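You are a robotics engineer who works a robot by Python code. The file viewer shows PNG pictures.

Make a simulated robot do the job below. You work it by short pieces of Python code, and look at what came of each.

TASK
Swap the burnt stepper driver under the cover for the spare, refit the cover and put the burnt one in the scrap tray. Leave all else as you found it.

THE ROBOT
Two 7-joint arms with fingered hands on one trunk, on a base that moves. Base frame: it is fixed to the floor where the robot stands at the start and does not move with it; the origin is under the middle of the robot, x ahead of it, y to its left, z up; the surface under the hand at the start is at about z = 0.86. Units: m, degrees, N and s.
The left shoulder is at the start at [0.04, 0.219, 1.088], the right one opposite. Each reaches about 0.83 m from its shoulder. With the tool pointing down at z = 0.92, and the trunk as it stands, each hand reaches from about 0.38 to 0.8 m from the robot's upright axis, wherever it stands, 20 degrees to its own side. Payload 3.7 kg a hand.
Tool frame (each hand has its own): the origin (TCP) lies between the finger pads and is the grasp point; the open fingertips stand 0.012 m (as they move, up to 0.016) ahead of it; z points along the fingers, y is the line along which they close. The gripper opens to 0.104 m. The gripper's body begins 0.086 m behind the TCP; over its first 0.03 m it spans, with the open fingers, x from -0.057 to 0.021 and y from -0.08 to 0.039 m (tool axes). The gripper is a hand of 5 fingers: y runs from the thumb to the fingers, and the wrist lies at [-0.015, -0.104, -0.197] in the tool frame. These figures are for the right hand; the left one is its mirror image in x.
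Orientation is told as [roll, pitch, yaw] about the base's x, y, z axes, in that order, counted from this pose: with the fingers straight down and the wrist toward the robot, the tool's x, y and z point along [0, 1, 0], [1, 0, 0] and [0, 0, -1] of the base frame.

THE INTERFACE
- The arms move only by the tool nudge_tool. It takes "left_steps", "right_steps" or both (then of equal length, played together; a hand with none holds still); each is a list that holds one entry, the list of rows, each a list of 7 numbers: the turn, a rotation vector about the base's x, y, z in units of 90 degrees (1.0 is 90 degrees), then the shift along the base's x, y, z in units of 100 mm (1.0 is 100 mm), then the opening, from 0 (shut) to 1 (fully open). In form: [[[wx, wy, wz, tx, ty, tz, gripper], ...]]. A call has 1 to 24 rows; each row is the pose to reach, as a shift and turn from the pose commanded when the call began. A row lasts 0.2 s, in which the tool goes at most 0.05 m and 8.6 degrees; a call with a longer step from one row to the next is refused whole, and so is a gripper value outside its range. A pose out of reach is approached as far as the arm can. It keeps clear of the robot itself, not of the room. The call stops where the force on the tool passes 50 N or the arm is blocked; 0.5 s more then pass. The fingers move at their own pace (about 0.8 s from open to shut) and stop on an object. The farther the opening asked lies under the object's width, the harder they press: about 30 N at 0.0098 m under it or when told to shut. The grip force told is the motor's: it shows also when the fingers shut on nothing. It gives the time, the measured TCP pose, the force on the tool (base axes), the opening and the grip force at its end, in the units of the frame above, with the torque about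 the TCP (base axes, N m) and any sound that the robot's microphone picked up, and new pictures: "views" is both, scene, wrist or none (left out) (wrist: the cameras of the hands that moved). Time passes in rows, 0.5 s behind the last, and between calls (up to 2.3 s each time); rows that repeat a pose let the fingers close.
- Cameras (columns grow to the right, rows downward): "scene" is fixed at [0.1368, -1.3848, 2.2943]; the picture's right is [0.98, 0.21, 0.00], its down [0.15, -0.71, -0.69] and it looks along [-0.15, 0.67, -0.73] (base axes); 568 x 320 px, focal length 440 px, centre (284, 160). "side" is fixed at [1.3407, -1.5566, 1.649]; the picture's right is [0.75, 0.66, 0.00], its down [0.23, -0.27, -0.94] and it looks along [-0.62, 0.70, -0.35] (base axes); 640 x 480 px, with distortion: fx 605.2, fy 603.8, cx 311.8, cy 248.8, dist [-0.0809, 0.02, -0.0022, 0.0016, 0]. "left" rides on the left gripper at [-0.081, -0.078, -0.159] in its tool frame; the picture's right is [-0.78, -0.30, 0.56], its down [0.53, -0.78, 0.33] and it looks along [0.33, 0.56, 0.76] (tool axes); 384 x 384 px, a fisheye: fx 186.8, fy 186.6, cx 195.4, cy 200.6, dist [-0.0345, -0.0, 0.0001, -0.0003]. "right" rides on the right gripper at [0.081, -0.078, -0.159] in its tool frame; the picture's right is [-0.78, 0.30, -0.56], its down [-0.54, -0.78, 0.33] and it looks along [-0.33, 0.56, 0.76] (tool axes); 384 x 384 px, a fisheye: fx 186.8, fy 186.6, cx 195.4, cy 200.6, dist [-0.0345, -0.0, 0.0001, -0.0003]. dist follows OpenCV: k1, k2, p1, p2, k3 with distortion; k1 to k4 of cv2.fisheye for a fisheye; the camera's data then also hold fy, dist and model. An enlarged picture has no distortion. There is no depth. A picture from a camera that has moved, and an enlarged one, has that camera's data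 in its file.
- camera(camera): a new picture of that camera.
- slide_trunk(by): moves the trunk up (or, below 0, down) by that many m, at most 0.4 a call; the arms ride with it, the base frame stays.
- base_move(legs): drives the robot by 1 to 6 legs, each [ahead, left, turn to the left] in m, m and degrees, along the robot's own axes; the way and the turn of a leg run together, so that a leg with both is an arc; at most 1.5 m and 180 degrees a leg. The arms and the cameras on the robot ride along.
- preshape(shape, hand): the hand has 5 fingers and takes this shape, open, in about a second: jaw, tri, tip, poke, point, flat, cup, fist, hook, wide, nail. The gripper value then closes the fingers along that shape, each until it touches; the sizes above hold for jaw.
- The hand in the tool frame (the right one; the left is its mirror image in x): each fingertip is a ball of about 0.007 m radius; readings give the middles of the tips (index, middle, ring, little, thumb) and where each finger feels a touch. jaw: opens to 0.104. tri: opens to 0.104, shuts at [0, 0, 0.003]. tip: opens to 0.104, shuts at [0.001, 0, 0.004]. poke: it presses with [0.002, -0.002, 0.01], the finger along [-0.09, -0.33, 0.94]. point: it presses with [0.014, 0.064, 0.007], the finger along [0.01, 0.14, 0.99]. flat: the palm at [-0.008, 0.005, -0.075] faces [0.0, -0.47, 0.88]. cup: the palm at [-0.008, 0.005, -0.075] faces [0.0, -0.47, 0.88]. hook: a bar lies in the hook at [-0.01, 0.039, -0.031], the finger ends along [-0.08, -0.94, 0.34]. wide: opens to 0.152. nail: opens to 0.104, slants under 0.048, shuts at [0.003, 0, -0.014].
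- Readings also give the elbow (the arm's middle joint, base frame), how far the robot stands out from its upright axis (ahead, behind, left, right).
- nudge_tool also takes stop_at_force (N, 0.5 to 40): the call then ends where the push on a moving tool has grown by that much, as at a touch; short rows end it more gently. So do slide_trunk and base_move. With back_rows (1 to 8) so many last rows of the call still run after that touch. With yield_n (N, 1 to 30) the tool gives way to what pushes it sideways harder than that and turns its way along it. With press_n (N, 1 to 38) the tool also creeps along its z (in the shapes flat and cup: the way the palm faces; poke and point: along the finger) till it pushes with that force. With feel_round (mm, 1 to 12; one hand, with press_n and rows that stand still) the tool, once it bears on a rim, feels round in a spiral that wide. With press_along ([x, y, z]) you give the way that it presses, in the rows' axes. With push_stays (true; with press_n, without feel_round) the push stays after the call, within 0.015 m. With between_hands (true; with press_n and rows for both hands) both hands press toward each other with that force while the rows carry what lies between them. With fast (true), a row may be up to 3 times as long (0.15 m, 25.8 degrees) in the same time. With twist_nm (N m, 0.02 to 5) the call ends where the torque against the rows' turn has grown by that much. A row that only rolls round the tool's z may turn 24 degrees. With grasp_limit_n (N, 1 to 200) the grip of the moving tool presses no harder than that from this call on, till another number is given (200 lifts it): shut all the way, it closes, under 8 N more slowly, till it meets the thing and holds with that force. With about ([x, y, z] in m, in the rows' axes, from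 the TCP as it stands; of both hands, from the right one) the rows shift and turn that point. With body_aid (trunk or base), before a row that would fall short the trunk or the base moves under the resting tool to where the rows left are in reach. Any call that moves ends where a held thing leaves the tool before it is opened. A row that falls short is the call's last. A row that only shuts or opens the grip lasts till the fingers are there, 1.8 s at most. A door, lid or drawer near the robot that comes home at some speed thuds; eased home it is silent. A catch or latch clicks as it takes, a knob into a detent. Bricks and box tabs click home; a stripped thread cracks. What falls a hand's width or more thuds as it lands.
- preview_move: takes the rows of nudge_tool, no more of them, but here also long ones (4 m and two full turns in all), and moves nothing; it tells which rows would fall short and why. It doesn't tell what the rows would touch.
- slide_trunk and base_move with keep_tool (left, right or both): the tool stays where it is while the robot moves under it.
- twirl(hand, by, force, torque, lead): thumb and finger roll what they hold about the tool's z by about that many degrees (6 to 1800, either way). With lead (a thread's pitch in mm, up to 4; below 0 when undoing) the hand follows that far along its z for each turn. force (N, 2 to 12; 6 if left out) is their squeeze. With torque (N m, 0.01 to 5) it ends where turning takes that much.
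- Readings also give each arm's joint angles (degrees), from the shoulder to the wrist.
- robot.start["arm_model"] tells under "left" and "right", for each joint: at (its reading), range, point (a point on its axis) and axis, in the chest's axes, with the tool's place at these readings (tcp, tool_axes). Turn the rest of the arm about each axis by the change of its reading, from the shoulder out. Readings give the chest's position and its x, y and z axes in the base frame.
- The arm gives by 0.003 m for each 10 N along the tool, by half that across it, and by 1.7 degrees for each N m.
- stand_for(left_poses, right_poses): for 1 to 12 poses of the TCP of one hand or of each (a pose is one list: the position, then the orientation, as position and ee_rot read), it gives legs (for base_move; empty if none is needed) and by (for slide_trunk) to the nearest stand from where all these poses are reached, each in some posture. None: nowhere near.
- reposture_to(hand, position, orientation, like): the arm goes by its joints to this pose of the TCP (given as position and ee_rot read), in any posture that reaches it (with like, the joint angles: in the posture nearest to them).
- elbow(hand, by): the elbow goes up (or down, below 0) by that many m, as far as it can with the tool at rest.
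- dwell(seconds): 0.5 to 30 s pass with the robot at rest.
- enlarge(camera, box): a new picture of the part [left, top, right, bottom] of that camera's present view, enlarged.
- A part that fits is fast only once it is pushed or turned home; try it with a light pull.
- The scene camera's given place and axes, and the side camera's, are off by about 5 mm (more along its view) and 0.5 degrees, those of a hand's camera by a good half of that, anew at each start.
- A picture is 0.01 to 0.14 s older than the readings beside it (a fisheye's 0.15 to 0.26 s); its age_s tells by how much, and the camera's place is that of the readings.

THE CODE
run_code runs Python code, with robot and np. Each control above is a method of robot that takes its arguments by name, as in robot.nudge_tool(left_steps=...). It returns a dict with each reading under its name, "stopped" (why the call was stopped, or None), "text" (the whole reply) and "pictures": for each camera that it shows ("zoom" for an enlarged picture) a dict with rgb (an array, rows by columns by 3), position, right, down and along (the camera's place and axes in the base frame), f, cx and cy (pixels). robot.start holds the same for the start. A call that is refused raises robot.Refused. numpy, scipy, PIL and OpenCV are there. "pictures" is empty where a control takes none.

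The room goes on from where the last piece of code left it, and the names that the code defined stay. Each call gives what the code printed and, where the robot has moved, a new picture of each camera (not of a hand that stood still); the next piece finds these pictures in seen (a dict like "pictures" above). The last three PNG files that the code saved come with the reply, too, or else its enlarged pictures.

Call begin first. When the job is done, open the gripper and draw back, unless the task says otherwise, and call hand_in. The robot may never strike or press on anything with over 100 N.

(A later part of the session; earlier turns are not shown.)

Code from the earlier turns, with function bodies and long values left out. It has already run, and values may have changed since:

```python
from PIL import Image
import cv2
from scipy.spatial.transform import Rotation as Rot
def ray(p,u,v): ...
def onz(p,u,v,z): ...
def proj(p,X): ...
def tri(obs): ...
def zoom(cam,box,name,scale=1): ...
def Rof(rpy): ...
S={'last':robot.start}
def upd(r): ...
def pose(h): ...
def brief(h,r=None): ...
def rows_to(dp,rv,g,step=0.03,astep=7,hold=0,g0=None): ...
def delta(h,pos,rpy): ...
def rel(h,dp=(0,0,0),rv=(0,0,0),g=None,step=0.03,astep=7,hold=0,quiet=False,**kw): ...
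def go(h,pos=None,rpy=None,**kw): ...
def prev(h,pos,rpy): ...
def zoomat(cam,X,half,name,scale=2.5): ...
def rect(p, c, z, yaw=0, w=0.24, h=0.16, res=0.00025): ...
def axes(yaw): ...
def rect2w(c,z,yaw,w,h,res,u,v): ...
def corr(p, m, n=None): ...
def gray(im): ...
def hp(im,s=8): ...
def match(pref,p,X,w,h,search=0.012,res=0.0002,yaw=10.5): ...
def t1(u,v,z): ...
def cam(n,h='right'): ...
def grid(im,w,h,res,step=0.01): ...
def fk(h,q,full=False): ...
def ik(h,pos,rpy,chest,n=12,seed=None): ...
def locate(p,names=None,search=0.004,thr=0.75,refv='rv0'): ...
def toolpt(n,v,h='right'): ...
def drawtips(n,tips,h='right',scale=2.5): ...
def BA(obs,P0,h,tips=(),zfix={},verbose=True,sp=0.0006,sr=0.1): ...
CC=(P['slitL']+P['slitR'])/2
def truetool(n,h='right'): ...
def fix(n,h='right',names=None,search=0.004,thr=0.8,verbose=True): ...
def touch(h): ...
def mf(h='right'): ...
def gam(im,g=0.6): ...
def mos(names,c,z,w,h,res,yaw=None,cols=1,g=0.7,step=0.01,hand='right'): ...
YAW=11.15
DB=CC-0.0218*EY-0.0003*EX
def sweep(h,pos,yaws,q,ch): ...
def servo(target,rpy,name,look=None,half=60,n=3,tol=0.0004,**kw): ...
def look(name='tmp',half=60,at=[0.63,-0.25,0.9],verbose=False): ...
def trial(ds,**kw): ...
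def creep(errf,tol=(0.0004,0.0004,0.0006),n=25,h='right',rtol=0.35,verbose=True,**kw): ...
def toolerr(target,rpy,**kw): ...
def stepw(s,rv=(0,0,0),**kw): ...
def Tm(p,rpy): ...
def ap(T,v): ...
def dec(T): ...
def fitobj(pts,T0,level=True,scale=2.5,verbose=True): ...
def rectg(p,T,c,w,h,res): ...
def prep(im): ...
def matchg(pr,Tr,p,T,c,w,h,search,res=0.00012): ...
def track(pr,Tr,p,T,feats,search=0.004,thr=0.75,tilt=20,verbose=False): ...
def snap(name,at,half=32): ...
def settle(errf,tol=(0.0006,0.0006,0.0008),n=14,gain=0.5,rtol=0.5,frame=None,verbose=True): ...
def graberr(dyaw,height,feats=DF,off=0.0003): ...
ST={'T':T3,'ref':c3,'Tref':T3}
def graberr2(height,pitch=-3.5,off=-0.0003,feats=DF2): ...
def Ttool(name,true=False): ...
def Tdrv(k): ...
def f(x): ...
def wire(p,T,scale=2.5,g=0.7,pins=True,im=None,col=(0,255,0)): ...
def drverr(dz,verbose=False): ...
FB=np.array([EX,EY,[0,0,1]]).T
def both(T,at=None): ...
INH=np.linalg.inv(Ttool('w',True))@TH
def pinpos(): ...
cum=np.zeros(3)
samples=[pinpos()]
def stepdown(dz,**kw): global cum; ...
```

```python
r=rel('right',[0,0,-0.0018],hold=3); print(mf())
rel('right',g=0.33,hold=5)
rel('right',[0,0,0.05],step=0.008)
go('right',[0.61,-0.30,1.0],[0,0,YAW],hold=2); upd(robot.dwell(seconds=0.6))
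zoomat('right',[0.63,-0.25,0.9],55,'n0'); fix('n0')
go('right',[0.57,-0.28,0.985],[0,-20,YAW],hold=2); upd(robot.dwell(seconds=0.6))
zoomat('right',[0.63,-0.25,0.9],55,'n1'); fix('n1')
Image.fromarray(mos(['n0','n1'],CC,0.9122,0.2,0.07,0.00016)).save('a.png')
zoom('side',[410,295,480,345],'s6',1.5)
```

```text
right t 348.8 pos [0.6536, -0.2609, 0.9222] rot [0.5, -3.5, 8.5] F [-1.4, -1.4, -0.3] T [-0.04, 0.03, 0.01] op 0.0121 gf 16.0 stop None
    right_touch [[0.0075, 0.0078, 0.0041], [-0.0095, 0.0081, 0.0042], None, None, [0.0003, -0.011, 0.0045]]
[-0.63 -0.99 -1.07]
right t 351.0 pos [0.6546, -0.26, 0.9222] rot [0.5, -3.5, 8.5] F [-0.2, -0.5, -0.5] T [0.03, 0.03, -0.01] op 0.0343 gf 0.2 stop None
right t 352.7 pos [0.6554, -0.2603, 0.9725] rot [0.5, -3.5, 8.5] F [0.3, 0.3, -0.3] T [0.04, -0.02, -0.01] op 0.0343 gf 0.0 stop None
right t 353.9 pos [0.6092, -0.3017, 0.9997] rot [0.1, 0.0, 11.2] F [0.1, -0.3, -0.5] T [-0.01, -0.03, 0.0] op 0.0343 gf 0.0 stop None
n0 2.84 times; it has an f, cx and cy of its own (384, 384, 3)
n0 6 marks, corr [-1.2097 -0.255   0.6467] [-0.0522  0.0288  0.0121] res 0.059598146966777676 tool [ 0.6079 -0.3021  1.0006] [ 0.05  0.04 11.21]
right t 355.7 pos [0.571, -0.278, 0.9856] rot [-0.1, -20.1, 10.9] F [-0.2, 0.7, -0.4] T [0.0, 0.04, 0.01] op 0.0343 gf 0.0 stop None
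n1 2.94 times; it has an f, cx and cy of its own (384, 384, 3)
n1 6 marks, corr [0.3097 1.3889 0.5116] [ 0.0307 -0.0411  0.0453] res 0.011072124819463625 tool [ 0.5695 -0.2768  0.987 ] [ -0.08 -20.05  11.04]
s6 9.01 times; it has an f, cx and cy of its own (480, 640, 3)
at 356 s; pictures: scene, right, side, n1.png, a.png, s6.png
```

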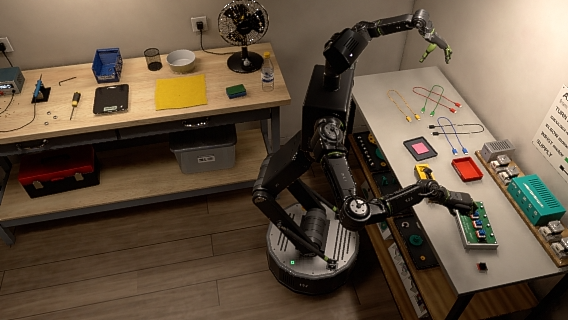

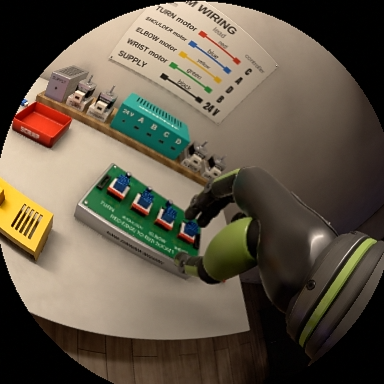

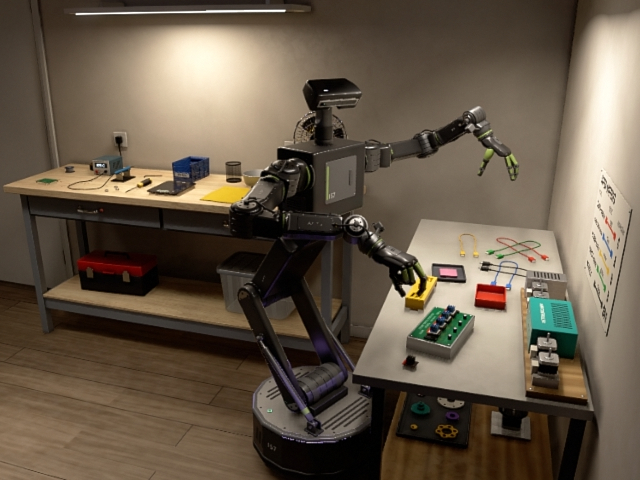

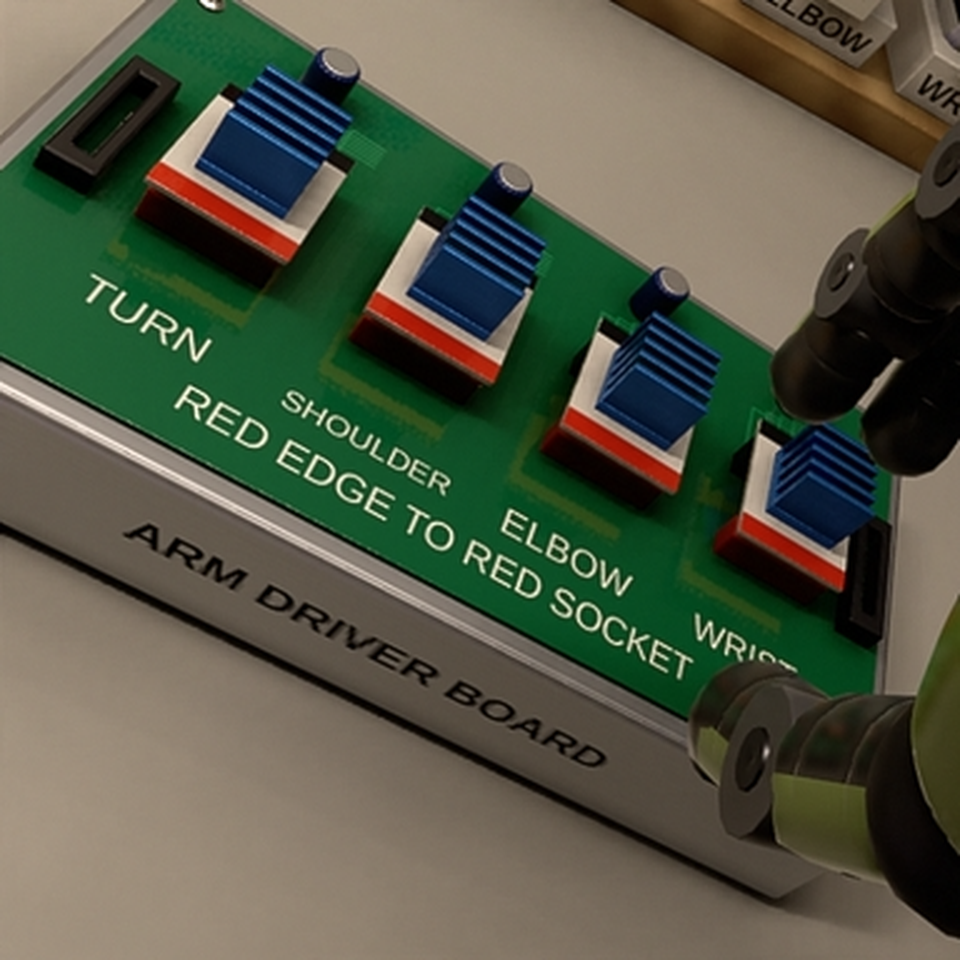

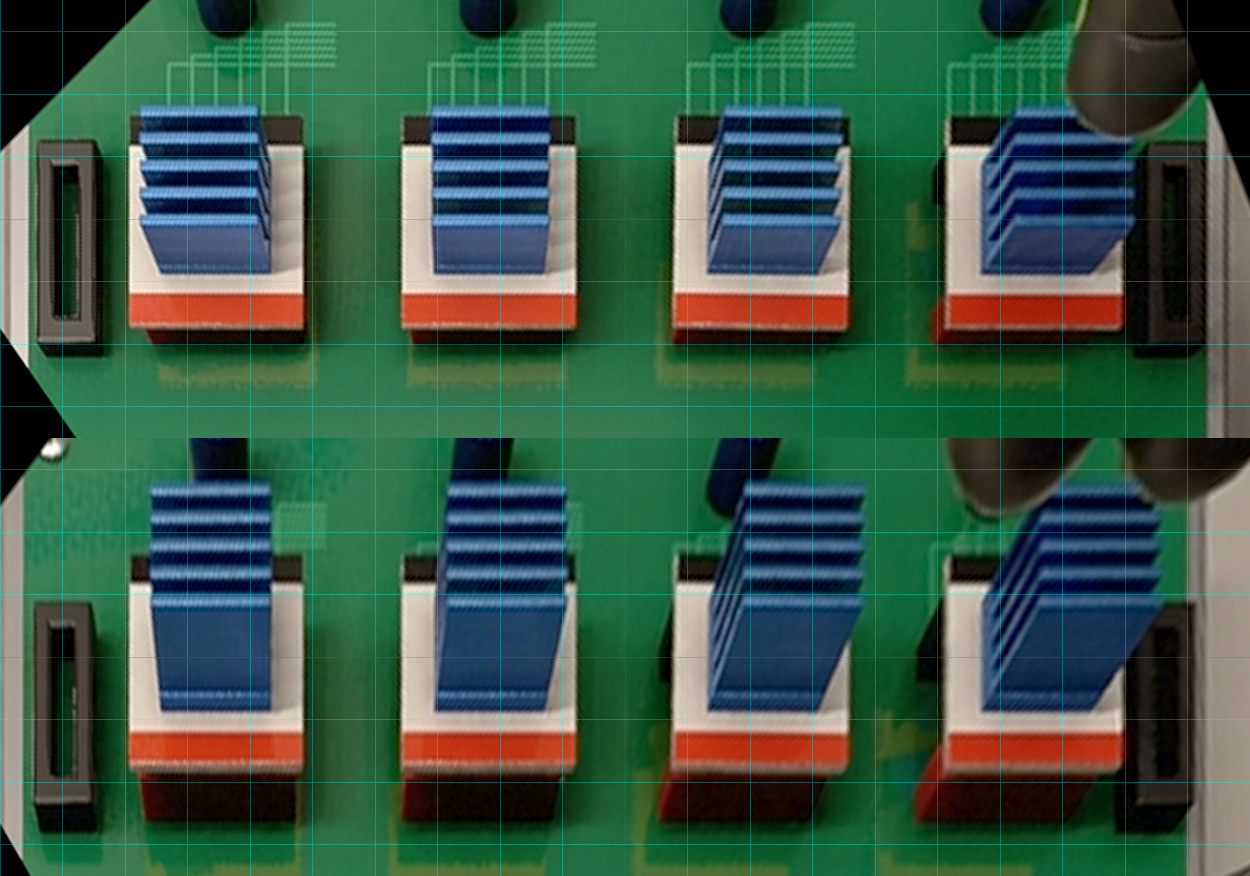

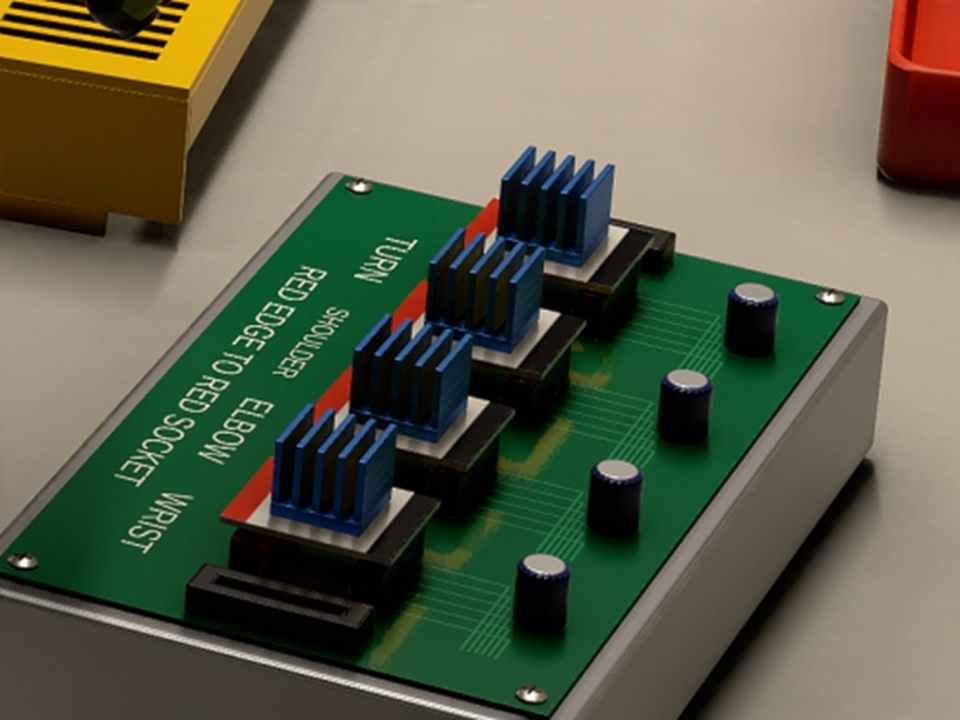

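```python
go('right',[0.56,-0.22,1.01],[0,0,15])
go('right',[0.4755,-0.0595,0.99],[0,0,18])
go('right',[0.4755,-0.0595,0.945],[0,0,18],step=0.01,hold=2); upd(robot.dwell(seconds=0.6))
prep_rgb=prep
def prep_y(im):
    a=im.astype('f4'); R,Gc,Bc=a[...,0],a[...,1],a[...,2]
    y=np.clip(((R-Bc)/(R+12)-0.35)/0.4,0,1)*np.clip((R-Gc*0.9)/(R+5)/0.15,0,1)*np.clip((R-35)/50,0,1)
    return cv2.GaussianBlur(y,(0,0),1.0)
prep=prep_y
TCS=Tm(CC,[0,0,11.15])
CF=[((0.009,0.072,0),0.024,0.026),((-0.009,0.072,0),0.024,0.026),((0.009,0.058,0),0.024,0.024),((-0.009,0.058,0),0.024,0.024),((0.026,0.091,0),0.012,0.012),((-0.028,-0.091,0),0.014,0.012)]
c=snap('cv',[0.4755,-0.0595,0.905],half=85)
Tc0=Tm([0.4755,-0.0595,0.899],[0,0,17.9])
Tc,n=track(cam('t4'),TCS,c,Tc0,CF,search=0.005,thr=0.6,verbose=True)
def wirec(p,T,scale=2.5,g=0.7):
    im=gam(cv2.resize(p['rgb'],None,fx=scale,fy=scale,interpolation=cv2.INTER_CUBIC),g)
    def L(a,b):
        a=proj(p,ap(T,np.array(a)/1000))*scale-.5; b=proj(p,ap(T,np.array(b)/1000))*scale-.5
        cv2.line(im,tuple((a*16).astype(int)),tuple((b*16).astype(int)),(255,0,255),1,cv2.LINE_AA,4)
    for s in (-1,1):
        L((27.8*s,-92.6,0),(27.8*s,92.6,0)); L((-27.8,92.6*s,0),(27.8,92.6*s,0))
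        L((7*s,-22,19),(7*s,22,19)); L((-7,22*s,19),(7,22*s,19))
        L((-12,92*s,-38),(12,92*s,-38)); L((-27.8,92.6*s,-32),(27.8,92.6*s,-32))
    return im
Image.fromarray(wirec(c,Tc)).save('a.png'); Image.fromarray(wirec(cam('t4'),TCS)).save('b.png')
```

```text
right t 357.4 pos [0.5604, -0.2191, 1.0107] rot [-0.1, 0.3, 15.1] F [-0.4, 0.5, -0.3] T [0.0, 0.04, -0.03] op 0.0343 gf 0.1 stop None
right t 359.3 pos [0.4739, -0.0598, 0.9887] rot [0.1, -0.1, 17.9] F [0.2, 0.0, 0.1] T [-0.03, -0.02, -0.03] op 0.0343 gf 0.1 stop None
right t 360.7 pos [0.475, -0.0586, 0.9448] rot [0.1, -0.1, 17.9] F [0.2, 0.1, 0.7] T [0.0, -0.01, 0.03] op 0.0343 gf 0.1 stop None
track 6 [0.92 0.84 0.93 0.87 0.99 1.  ] res 0.45 [ 0.473  -0.0571  0.9   ] [-0.    0.   18.62]
at 361 s; pictures: scene, right, side, a.png, b.png
```

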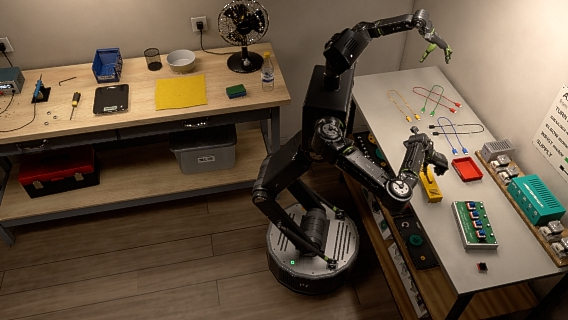

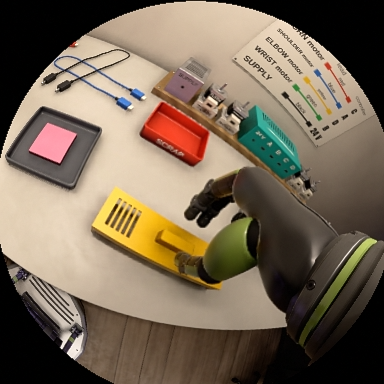

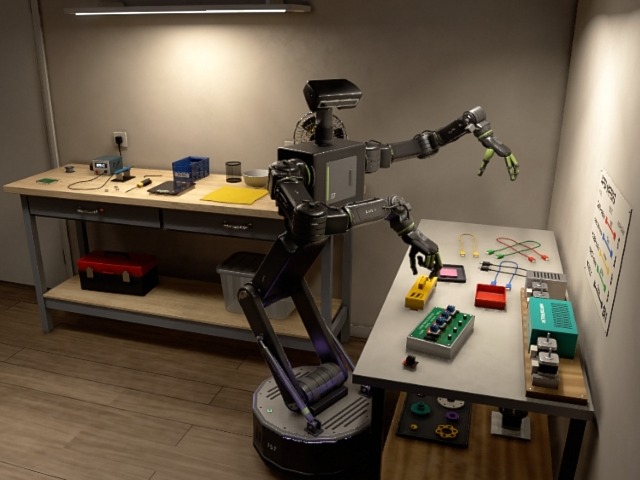

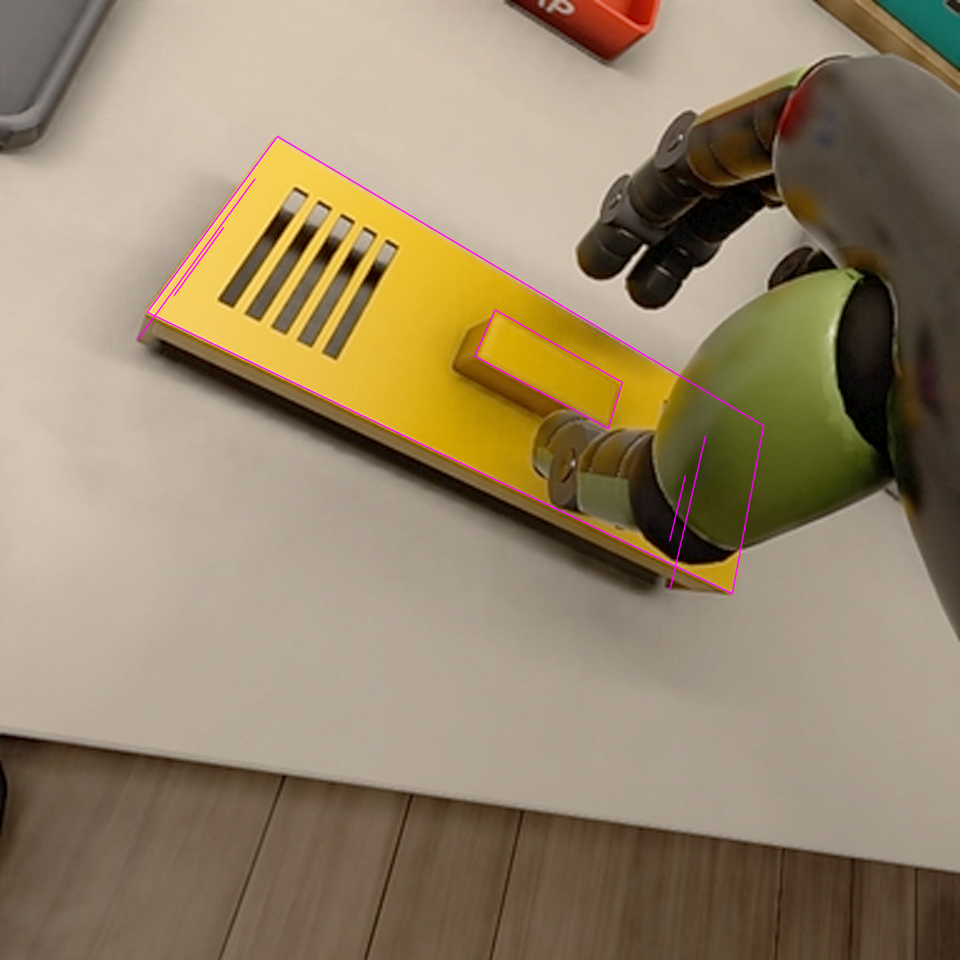

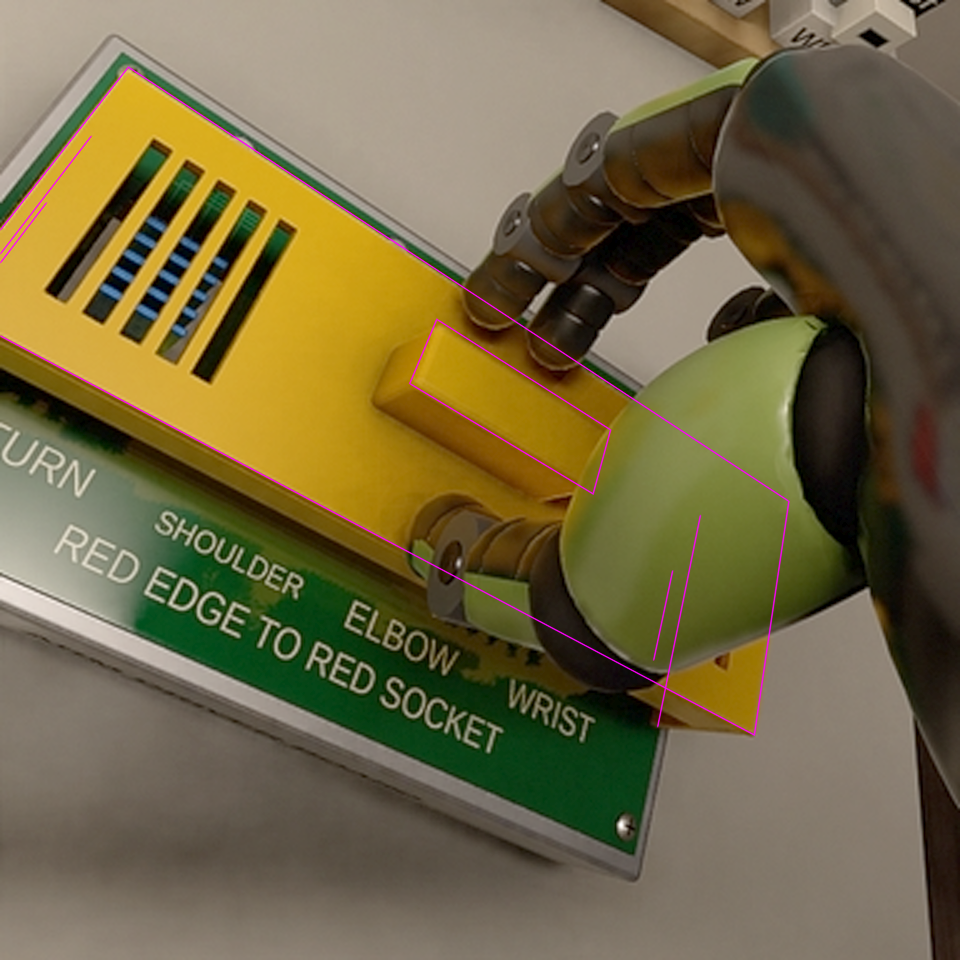

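```python
ST={'T':Tc}
def coverr(height,pitch=-3.0):
    def f():
        c=snap('cv',ST['T'][:3,3]+[0,0,0.005],half=85); T,n=track(cam('t4'),TCS,c,ST['T'],CF,search=0.004,thr=0.6); assert n>=4,n
        ST['T']=T; p,e=pose('right'); yaw=dec(T)[1][2]; ex,ey=axes(yaw)
        return T[:3,3]+[0,0,height]-0.0005*ey-p,Rot.from_matrix(Rof([0,pitch,yaw])@Rof(e).T).as_rotvec(degrees=True)
    return f
settle(coverr(0.034),tol=(0.002,0.002,0.003))
rel('right',[0,0,-0.018],step=0.003,hold=2,stop_at_force=3); upd(robot.dwell(seconds=0.5))
settle(coverr(0.014),tol=(0.0008,0.001,0.0009),n=14)
rel('right',g=0.0,hold=8,grasp_limit_n=25); touch('right')
rel('right',[0,0,0.03],step=0.005,hold=2); upd(robot.dwell(seconds=0.5))
c=snap('cv',ST['T'][:3,3]+[0,0,0.035],half=85); Tg=ST['T'].copy(); Tg[2,3]+=0.03
Tc,n=track(cam('t5'),TCS,c,Tg,CF,search=0.005,thr=0.6,tilt=0.2,verbose=True)
Image.fromarray(wirec(c,Tc)).save('a.png')
zoom('side',[385,255,455,320],'s6',1.5)
```

```text
err [ -1.72   0.98 -10.93] [ 0.81 -2.79  0.75]
  err [-1.22 -2.36 -2.86] [-0.06  0.19 -0.24]
  err [-0.23  0.38  0.39] [-0.06  0.19 -0.21]
right t 366.3 pos [0.4773, -0.0617, 0.9164] rot [0.0, -3.2, 18.9] F [0.3, 0.4, 0.6] T [-0.02, -0.01, 0.0] op 0.0343 gf 0.2 stop None
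  err [-4.62  1.67 -3.2 ] [-0.06  0.19 -0.31]
  err [1.34 1.22 0.42] [ 0.   -0.   -0.28]
  err [ 0.41 -0.41  0.3 ] [-0.09 -0.03 -0.21]
right t 372.8 pos [0.473, -0.0597, 0.9135] rot [0.1, -3.0, 18.8] F [-0.8, 0.3, -0.1] T [0.02, -0.02, 0.01] op 0.0062 gf 25.6 stop None
    right_touch [[0.0101, 0.0032, 0.0036], [-0.014, 0.0017, 0.0026], None, None, [-0.0001, -0.0115, 0.0031]]
   left_mean force: [0.13, -0.13, -0.05]
   right_mean force: [-0.06, -0.1, 0.08]
   right_fingertips: [[0.0097, 0.0072, 0.0041], [-0.0134, 0.0073, 0.0022], [-0.0246, -0.0042, -0.0658], [-0.0374, -0.0057, -0.0707], [0.0, -0.0158, 0.0025]]
   right_touch: [[0.0101, 0.0032, 0.0036], [-0.014, 0.0017, 0.0026], -, -, [-0.0001, -0.0115, 0.0031]]
   right joints allow a turn about the tool's z of: [120.0, -210.0]
right t 374.5 pos [0.4713, -0.0576, 0.9444] rot [0.1, -3.1, 19.0] F [-0.5, 1.3, -1.1] T [-0.01, 0.01, 0.0] op 0.0057 gf 25.3 stop None
    right_touch [[0.0053, 0.0052, 0.0036], [-0.0124, 0.0065, 0.0041], None, None, [-0.0032, -0.0087, 0.0034]]
track 2 [0.87 0.89] res 0.02 [ 0.4799 -0.0551  0.9321] [-1.14 -0.09 25.68]
s6 7.32 times; it has an f, cx and cy of its own (480, 640, 3)
at 375 s; pictures: scene, right, side, a.png, s6.png
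```

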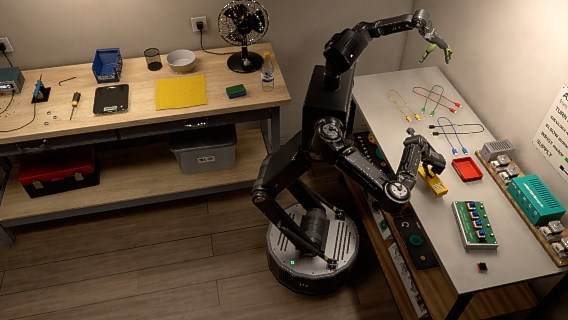

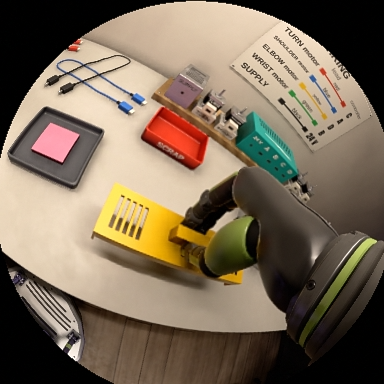

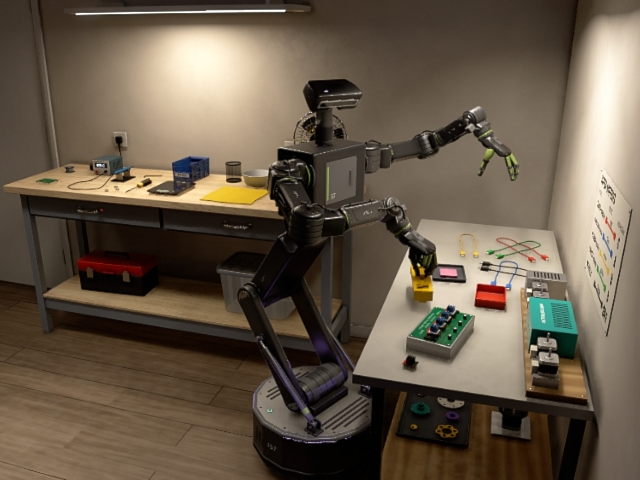

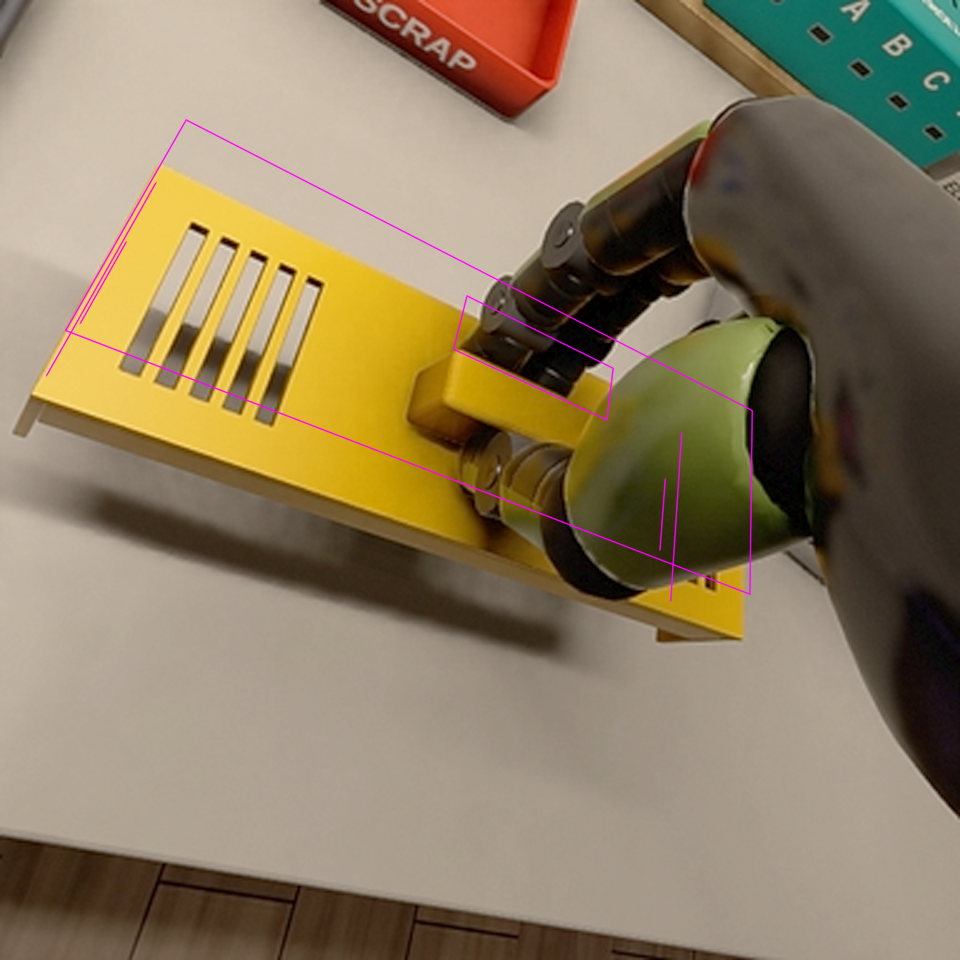

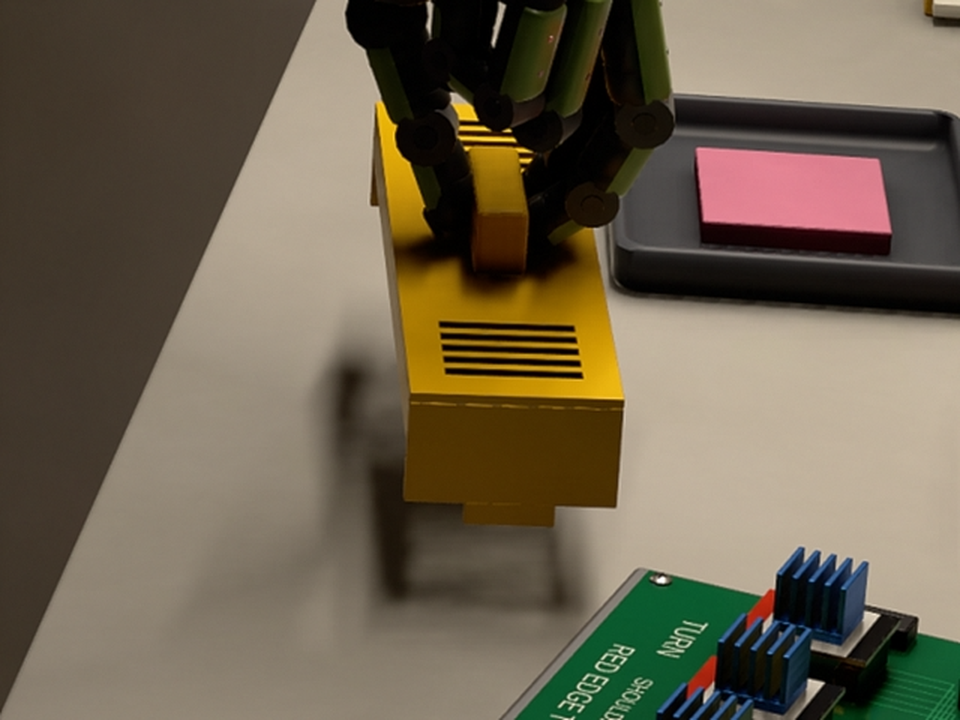

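```python
for i in range(3):
    upd(robot.dwell(seconds=0.7)); print(S['last']['right_fingertips'],S['last']['right_opening'])
zoomat('right',[0.472,-0.058,0.93],85,'tmp1')
r=rel('right',[0,0,-0.036],step=0.0015,stop_at_force=3)
rel('right',hold=3); print(mf())
zoom('side',[385,262,455,327],'s6',1.5)
```

```text
[[0.009, 0.0064, 0.0029], [-0.0039, 0.0111, 0.0053], [-0.0246, -0.0042, -0.0658], [-0.0374, -0.0057, -0.0707], [-0.0038, -0.0141, 0.0017]] 0.0046
[[0.0076, 0.01, 0.0048], [-0.0061, 0.0082, 0.004], [-0.0246, -0.0042, -0.0658], [-0.0374, -0.0057, -0.0707], [0.0012, -0.0136, 0.0026]] 0.0051
[[0.0076, 0.01, 0.0048], [-0.0061, 0.0082, 0.004], [-0.0246, -0.0042, -0.0658], [-0.0374, -0.0057, -0.0707], [0.0012, -0.0136, 0.0026]] 0.0051
tmp1 1.69 times; it has an f, cx and cy of its own (384, 384, 3)
right t 382.2 pos [0.4729, -0.0594, 0.9127] rot [0.0, -3.1, 18.9] F [-0.7, 1.0, -0.4] T [-0.01, 0.03, -0.01] op 0.0056 gf 24.7 stop stopped in row 23 (right hand): the force on the tool changed by as much as was asked; the commanded pose now lies on the row's line, as far along as the tool got
    right_touch [[0.0096, 0.0046, 0.0043], [-0.0089, 0.005, 0.004], None, None, [0.0014, -0.0091, 0.0026]]
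right t 383.1 pos [0.4731, -0.0597, 0.9126] rot [0.2, -3.1, 18.9] F [-0.5, -1.4, 1.3] T [-0.01, 0.01, -0.01] op 0.0056 gf 25.3 stop None
    right_touch [[0.0101, 0.0051, 0.0035], [-0.01, 0.0049, 0.004], None, None, [0.0011, -0.0089, 0.0034]]
[0.06 0.16 0.7 ]
s6 7.30 times; it has an f, cx and cy of its own (480, 640, 3)
at 383 s; pictures: scene, right, side, tmp1.png, s6.png
```

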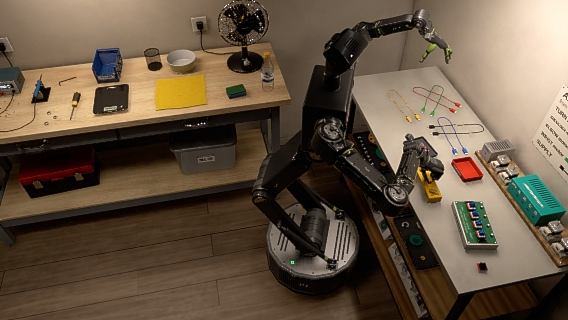

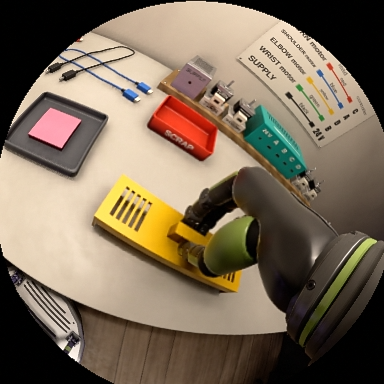

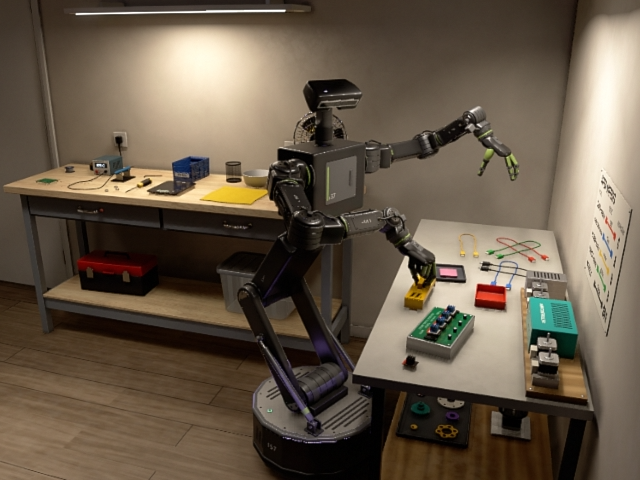

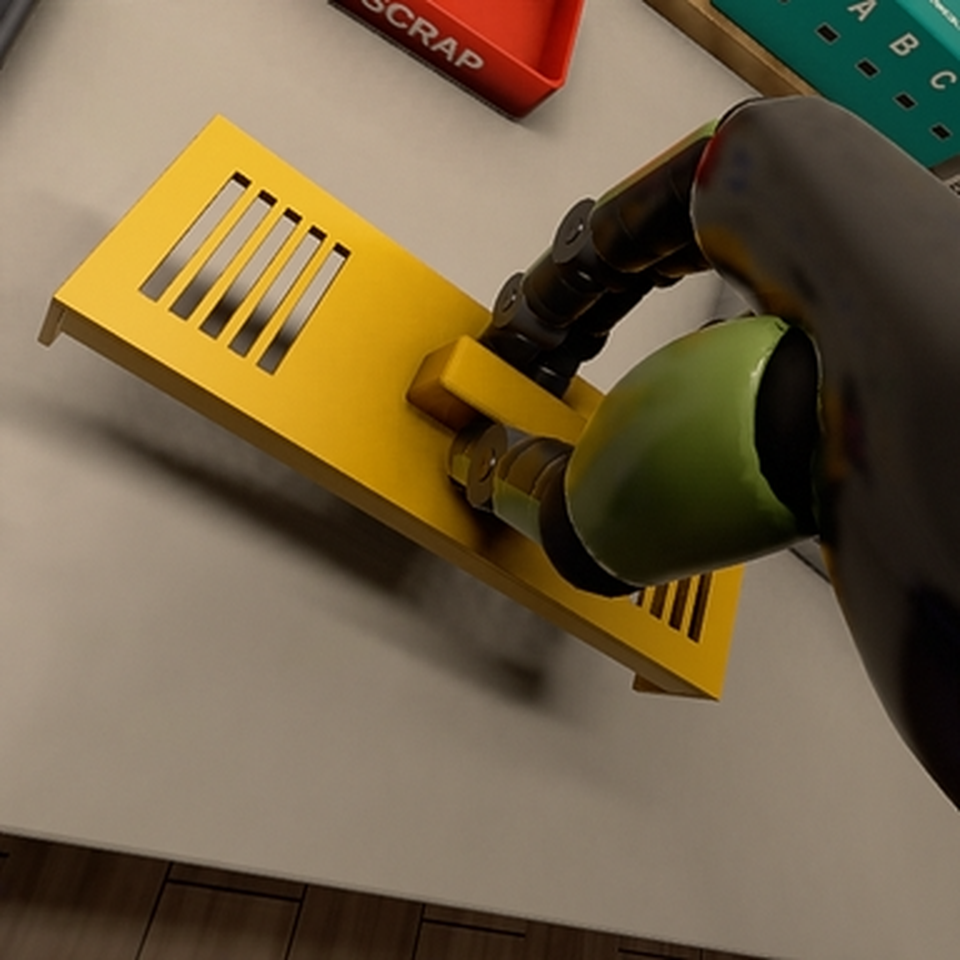

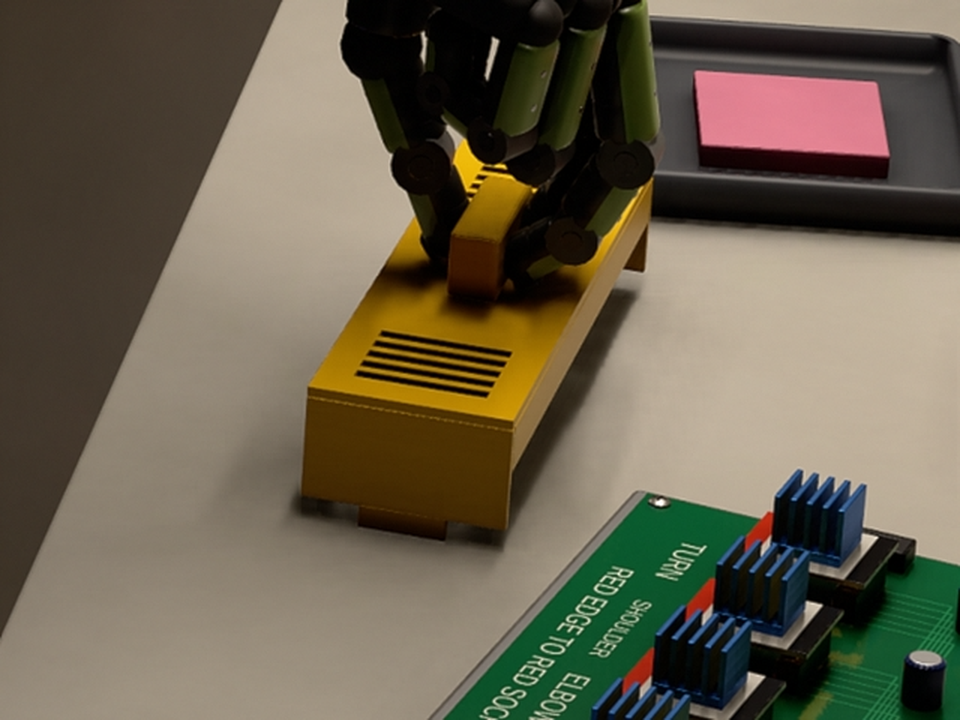

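```python
rel('right',g=0.25,hold=4); upd(robot.dwell(seconds=0.5))
settle(coverr(0.0135,pitch=-2.0),tol=(0.0008,0.0012,0.0009),n=12)
rel('right',g=0.17,hold=3)
rel('right',g=0.0,hold=6,grasp_limit_n=12); touch('right')
upd(robot.dwell(seconds=1.0))
rel('right',[0,0,0.03],step=0.003,hold=2)
Tg=ST['T'].copy(); Tg[2,3]+=0.03
for i in range(4):
    upd(robot.dwell(seconds=0.6)); print(S['last']['right_fingertips'][:2],S['last']['right_fingertips'][4])
    c=snap('cv',Tg[:3,3]+[0,0,0.005],half=85)
    Tc,n=track(cam('t5'),TCS,c,Tg,CF,search=0.006,thr=0.6,tilt=0.2,verbose=True)
Image.fromarray(wirec(c,Tc)).save('a.png')
zoom('side',[385,255,455,320],'s6',1.5)
```

```text
right t 384.9 pos [0.473, -0.0596, 0.9125] rot [0.2, -3.1, 18.9] F [-0.6, -0.2, 0.3] T [-0.01, 0.01, -0.02] op 0.0283 gf 0.0 stop None
Traceback (most recent call last):
  File "code56", line 3, in <module>
    settle(coverr(0.0135,pitch=-2.0),tol=(0.0008,0.0012,0.0009),n=12)
    ~~~~~~^^^^^^^^^^^^^^^^^^^^^^^^^^^^^^^^^^^^^^^^^^^^^^^^^^^^^^^^^^^
  File "code38", line 4, in settle
    dp,rv=errf(); d=dp if frame is None else frame.T@dp
          ~~~~^^
  File "code54", line 5, in f
    c=snap('cv',ST['T'][:3,3]+[0,0,0.005],half=85); T,n=track(cam('t4'),TCS,c,ST['T'],CF,search=0.004,thr=0.6); assert n>=4,n
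                                                                                                                       ^^^^
AssertionError: 1
at 385 s; pictures: scene, right, side, 1023_zoom.png
```

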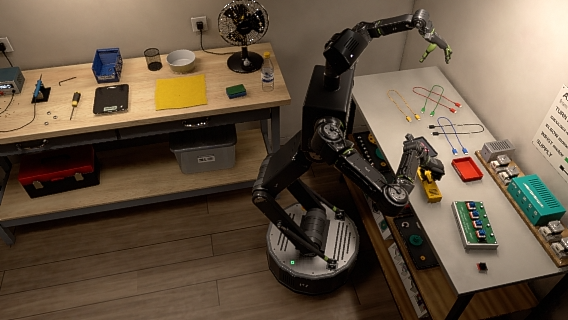

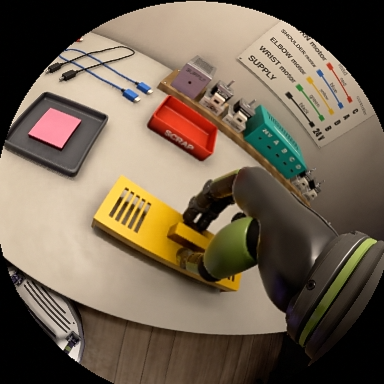

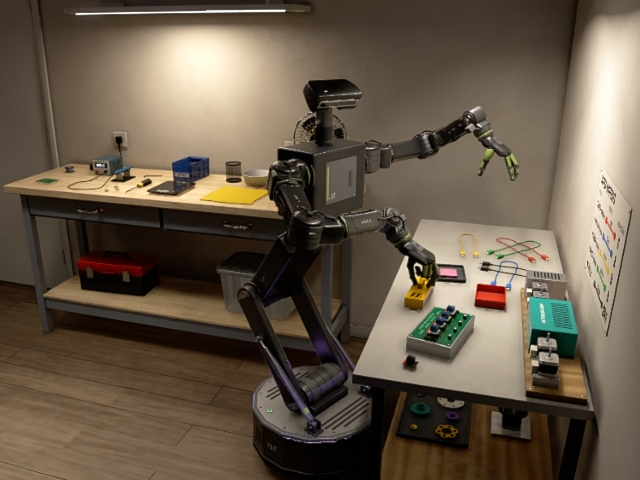

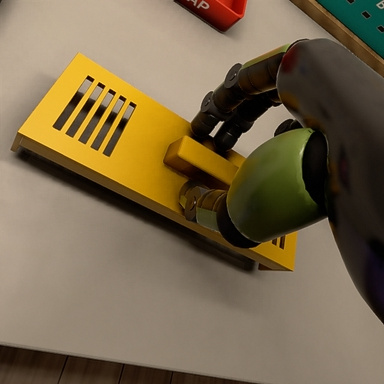

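```python
c=cam('cv')
ST['T']=fitobj([(c,(27.8,92.6,0),(80,53)),(c,(-27.8,92.6,0),(17.5,131)),(c,(-27.8,-92.6,0),(294,270))],ST['T'],scale=1)
T,n=track(cam('t4'),TCS,c,ST['T'],CF,search=0.004,thr=0.6,verbose=True); assert n>=4
ST['T']=T
settle(coverr(0.0135,pitch=-2.0),tol=(0.0008,0.0012,0.0009),n=12)
rel('right',g=0.17,hold=3)
rel('right',g=0.0,hold=6,grasp_limit_n=12); touch('right')
upd(robot.dwell(seconds=1.0))
rel('right',[0,0,0.03],step=0.003,hold=2)
Tg=ST['T'].copy(); Tg[2,3]+=0.03
for i in range(4):
    upd(robot.dwell(seconds=0.6)); print(S['last']['right_fingertips'][:2],S['last']['right_fingertips'][4])
    c=snap('cv',Tg[:3,3]+[0,0,0.005],half=85)
    Tc,n=track(cam('t5'),TCS,c,Tg,CF,search=0.006,thr=0.6,tilt=0.2,verbose=True)
Image.fromarray(wirec(c,Tc)).save('a.png')
zoom('side',[385,255,455,320],'s6',1.5)
```

```text
[ 0.4698 -0.0601  0.8994] [-0.    0.   19.58] res [-0.7 -1.2  0.9  0.6 -0.4  0.4]
track 6 [0.96 0.9  0.97 0.93 1.   1.  ] res 0.49 [ 0.4696 -0.0601  0.8995] [-0.01  0.01 19.5 ]
  err [-3.26 -0.98  0.32] [-0.55  0.97  0.55]
  err [-0.24 -0.37  0.76] [ 0.28  0.1  -0.23]
right t 388.2 pos [0.4708, -0.0592, 0.9122] rot [-0.3, -2.0, 19.6] F [-0.6, -0.6, -0.2] T [-0.01, 0.01, 0.0] op 0.02 gf 0.0 stop None
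right t 390.0 pos [0.4708, -0.0593, 0.912] rot [-0.2, -1.9, 19.6] F [1.0, 0.6, 0.2] T [0.0, 0.0, 0.0] op 0.0089 gf 11.9 stop None
    right_touch [[0.0092, 0.0065, 0.0035], [-0.0084, 0.0069, 0.0032], None, None, [0.0007, -0.0076, 0.003]]
   left_mean force: [-0.07, -0.06, 0.03]
   right_mean force: [0.08, -0.1, 0.19]
   right_fingertips: [[0.0093, 0.0129, 0.004], [-0.0081, 0.0129, 0.0038], [-0.0256, -0.0069, -0.0631], [-0.0357, -0.0073, -0.0693], [0.0017, -0.0121, 0.0026]]
   right_touch: [[0.0092, 0.0065, 0.0035], [-0.0084, 0.0069, 0.0032], -, -, [0.0007, -0.0076, 0.003]]
   right joints allow a turn about the tool's z of: [120.0, -210.0]
right t 393.5 pos [0.4693, -0.0599, 0.9429] rot [-0.2, -1.9, 19.6] F [-0.8, -0.7, -0.6] T [0.02, 0.01, 0.02] op 0.0088 gf 11.9 stop None
    right_touch [[0.0091, 0.0068, 0.0036], [-0.0078, 0.0064, 0.0026], None, None, [-0.0005, -0.0073, 0.0024]]
[[0.0093, 0.0129, 0.004], [-0.0081, 0.0129, 0.0038]] [0.0017, -0.0121, 0.0026]
track 6 [0.98 0.93 0.98 0.95 0.99 0.99] res 0.19 [ 0.4683 -0.0597  0.9289] [ 0.89  1.34 18.99]
[[0.0093, 0.0129, 0.004], [-0.0081, 0.0129, 0.0038]] [0.0017, -0.0121, 0.0026]
track 6 [0.98 0.93 0.98 0.95 0.99 0.99] res 0.18 [ 0.4683 -0.0596  0.9288] [ 0.88  1.32 19.01]
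[[0.0093, 0.0129, 0.004], [-0.0081, 0.0129, 0.0038]] [0.0017, -0.0121, 0.0026]
track 6 [0.98 0.93 0.98 0.95 0.99 0.99] res 0.18 [ 0.4683 -0.0596  0.9288] [ 0.88  1.29 19.02]
[[0.0093, 0.0129, 0.004], [-0.0079, 0.0117, 0.0047]] [0.0017, -0.0121, 0.0026]
track 6 [0.97 0.92 0.98 0.94 0.99 1.  ] res 0.16 [ 0.4682 -0.0596  0.9287] [ 0.89  1.37 18.99]
s6 7.32 times; it has an f, cx and cy of its own (480, 640, 3)
at 396 s; pictures: scene, right, side, a.png, s6.png
```

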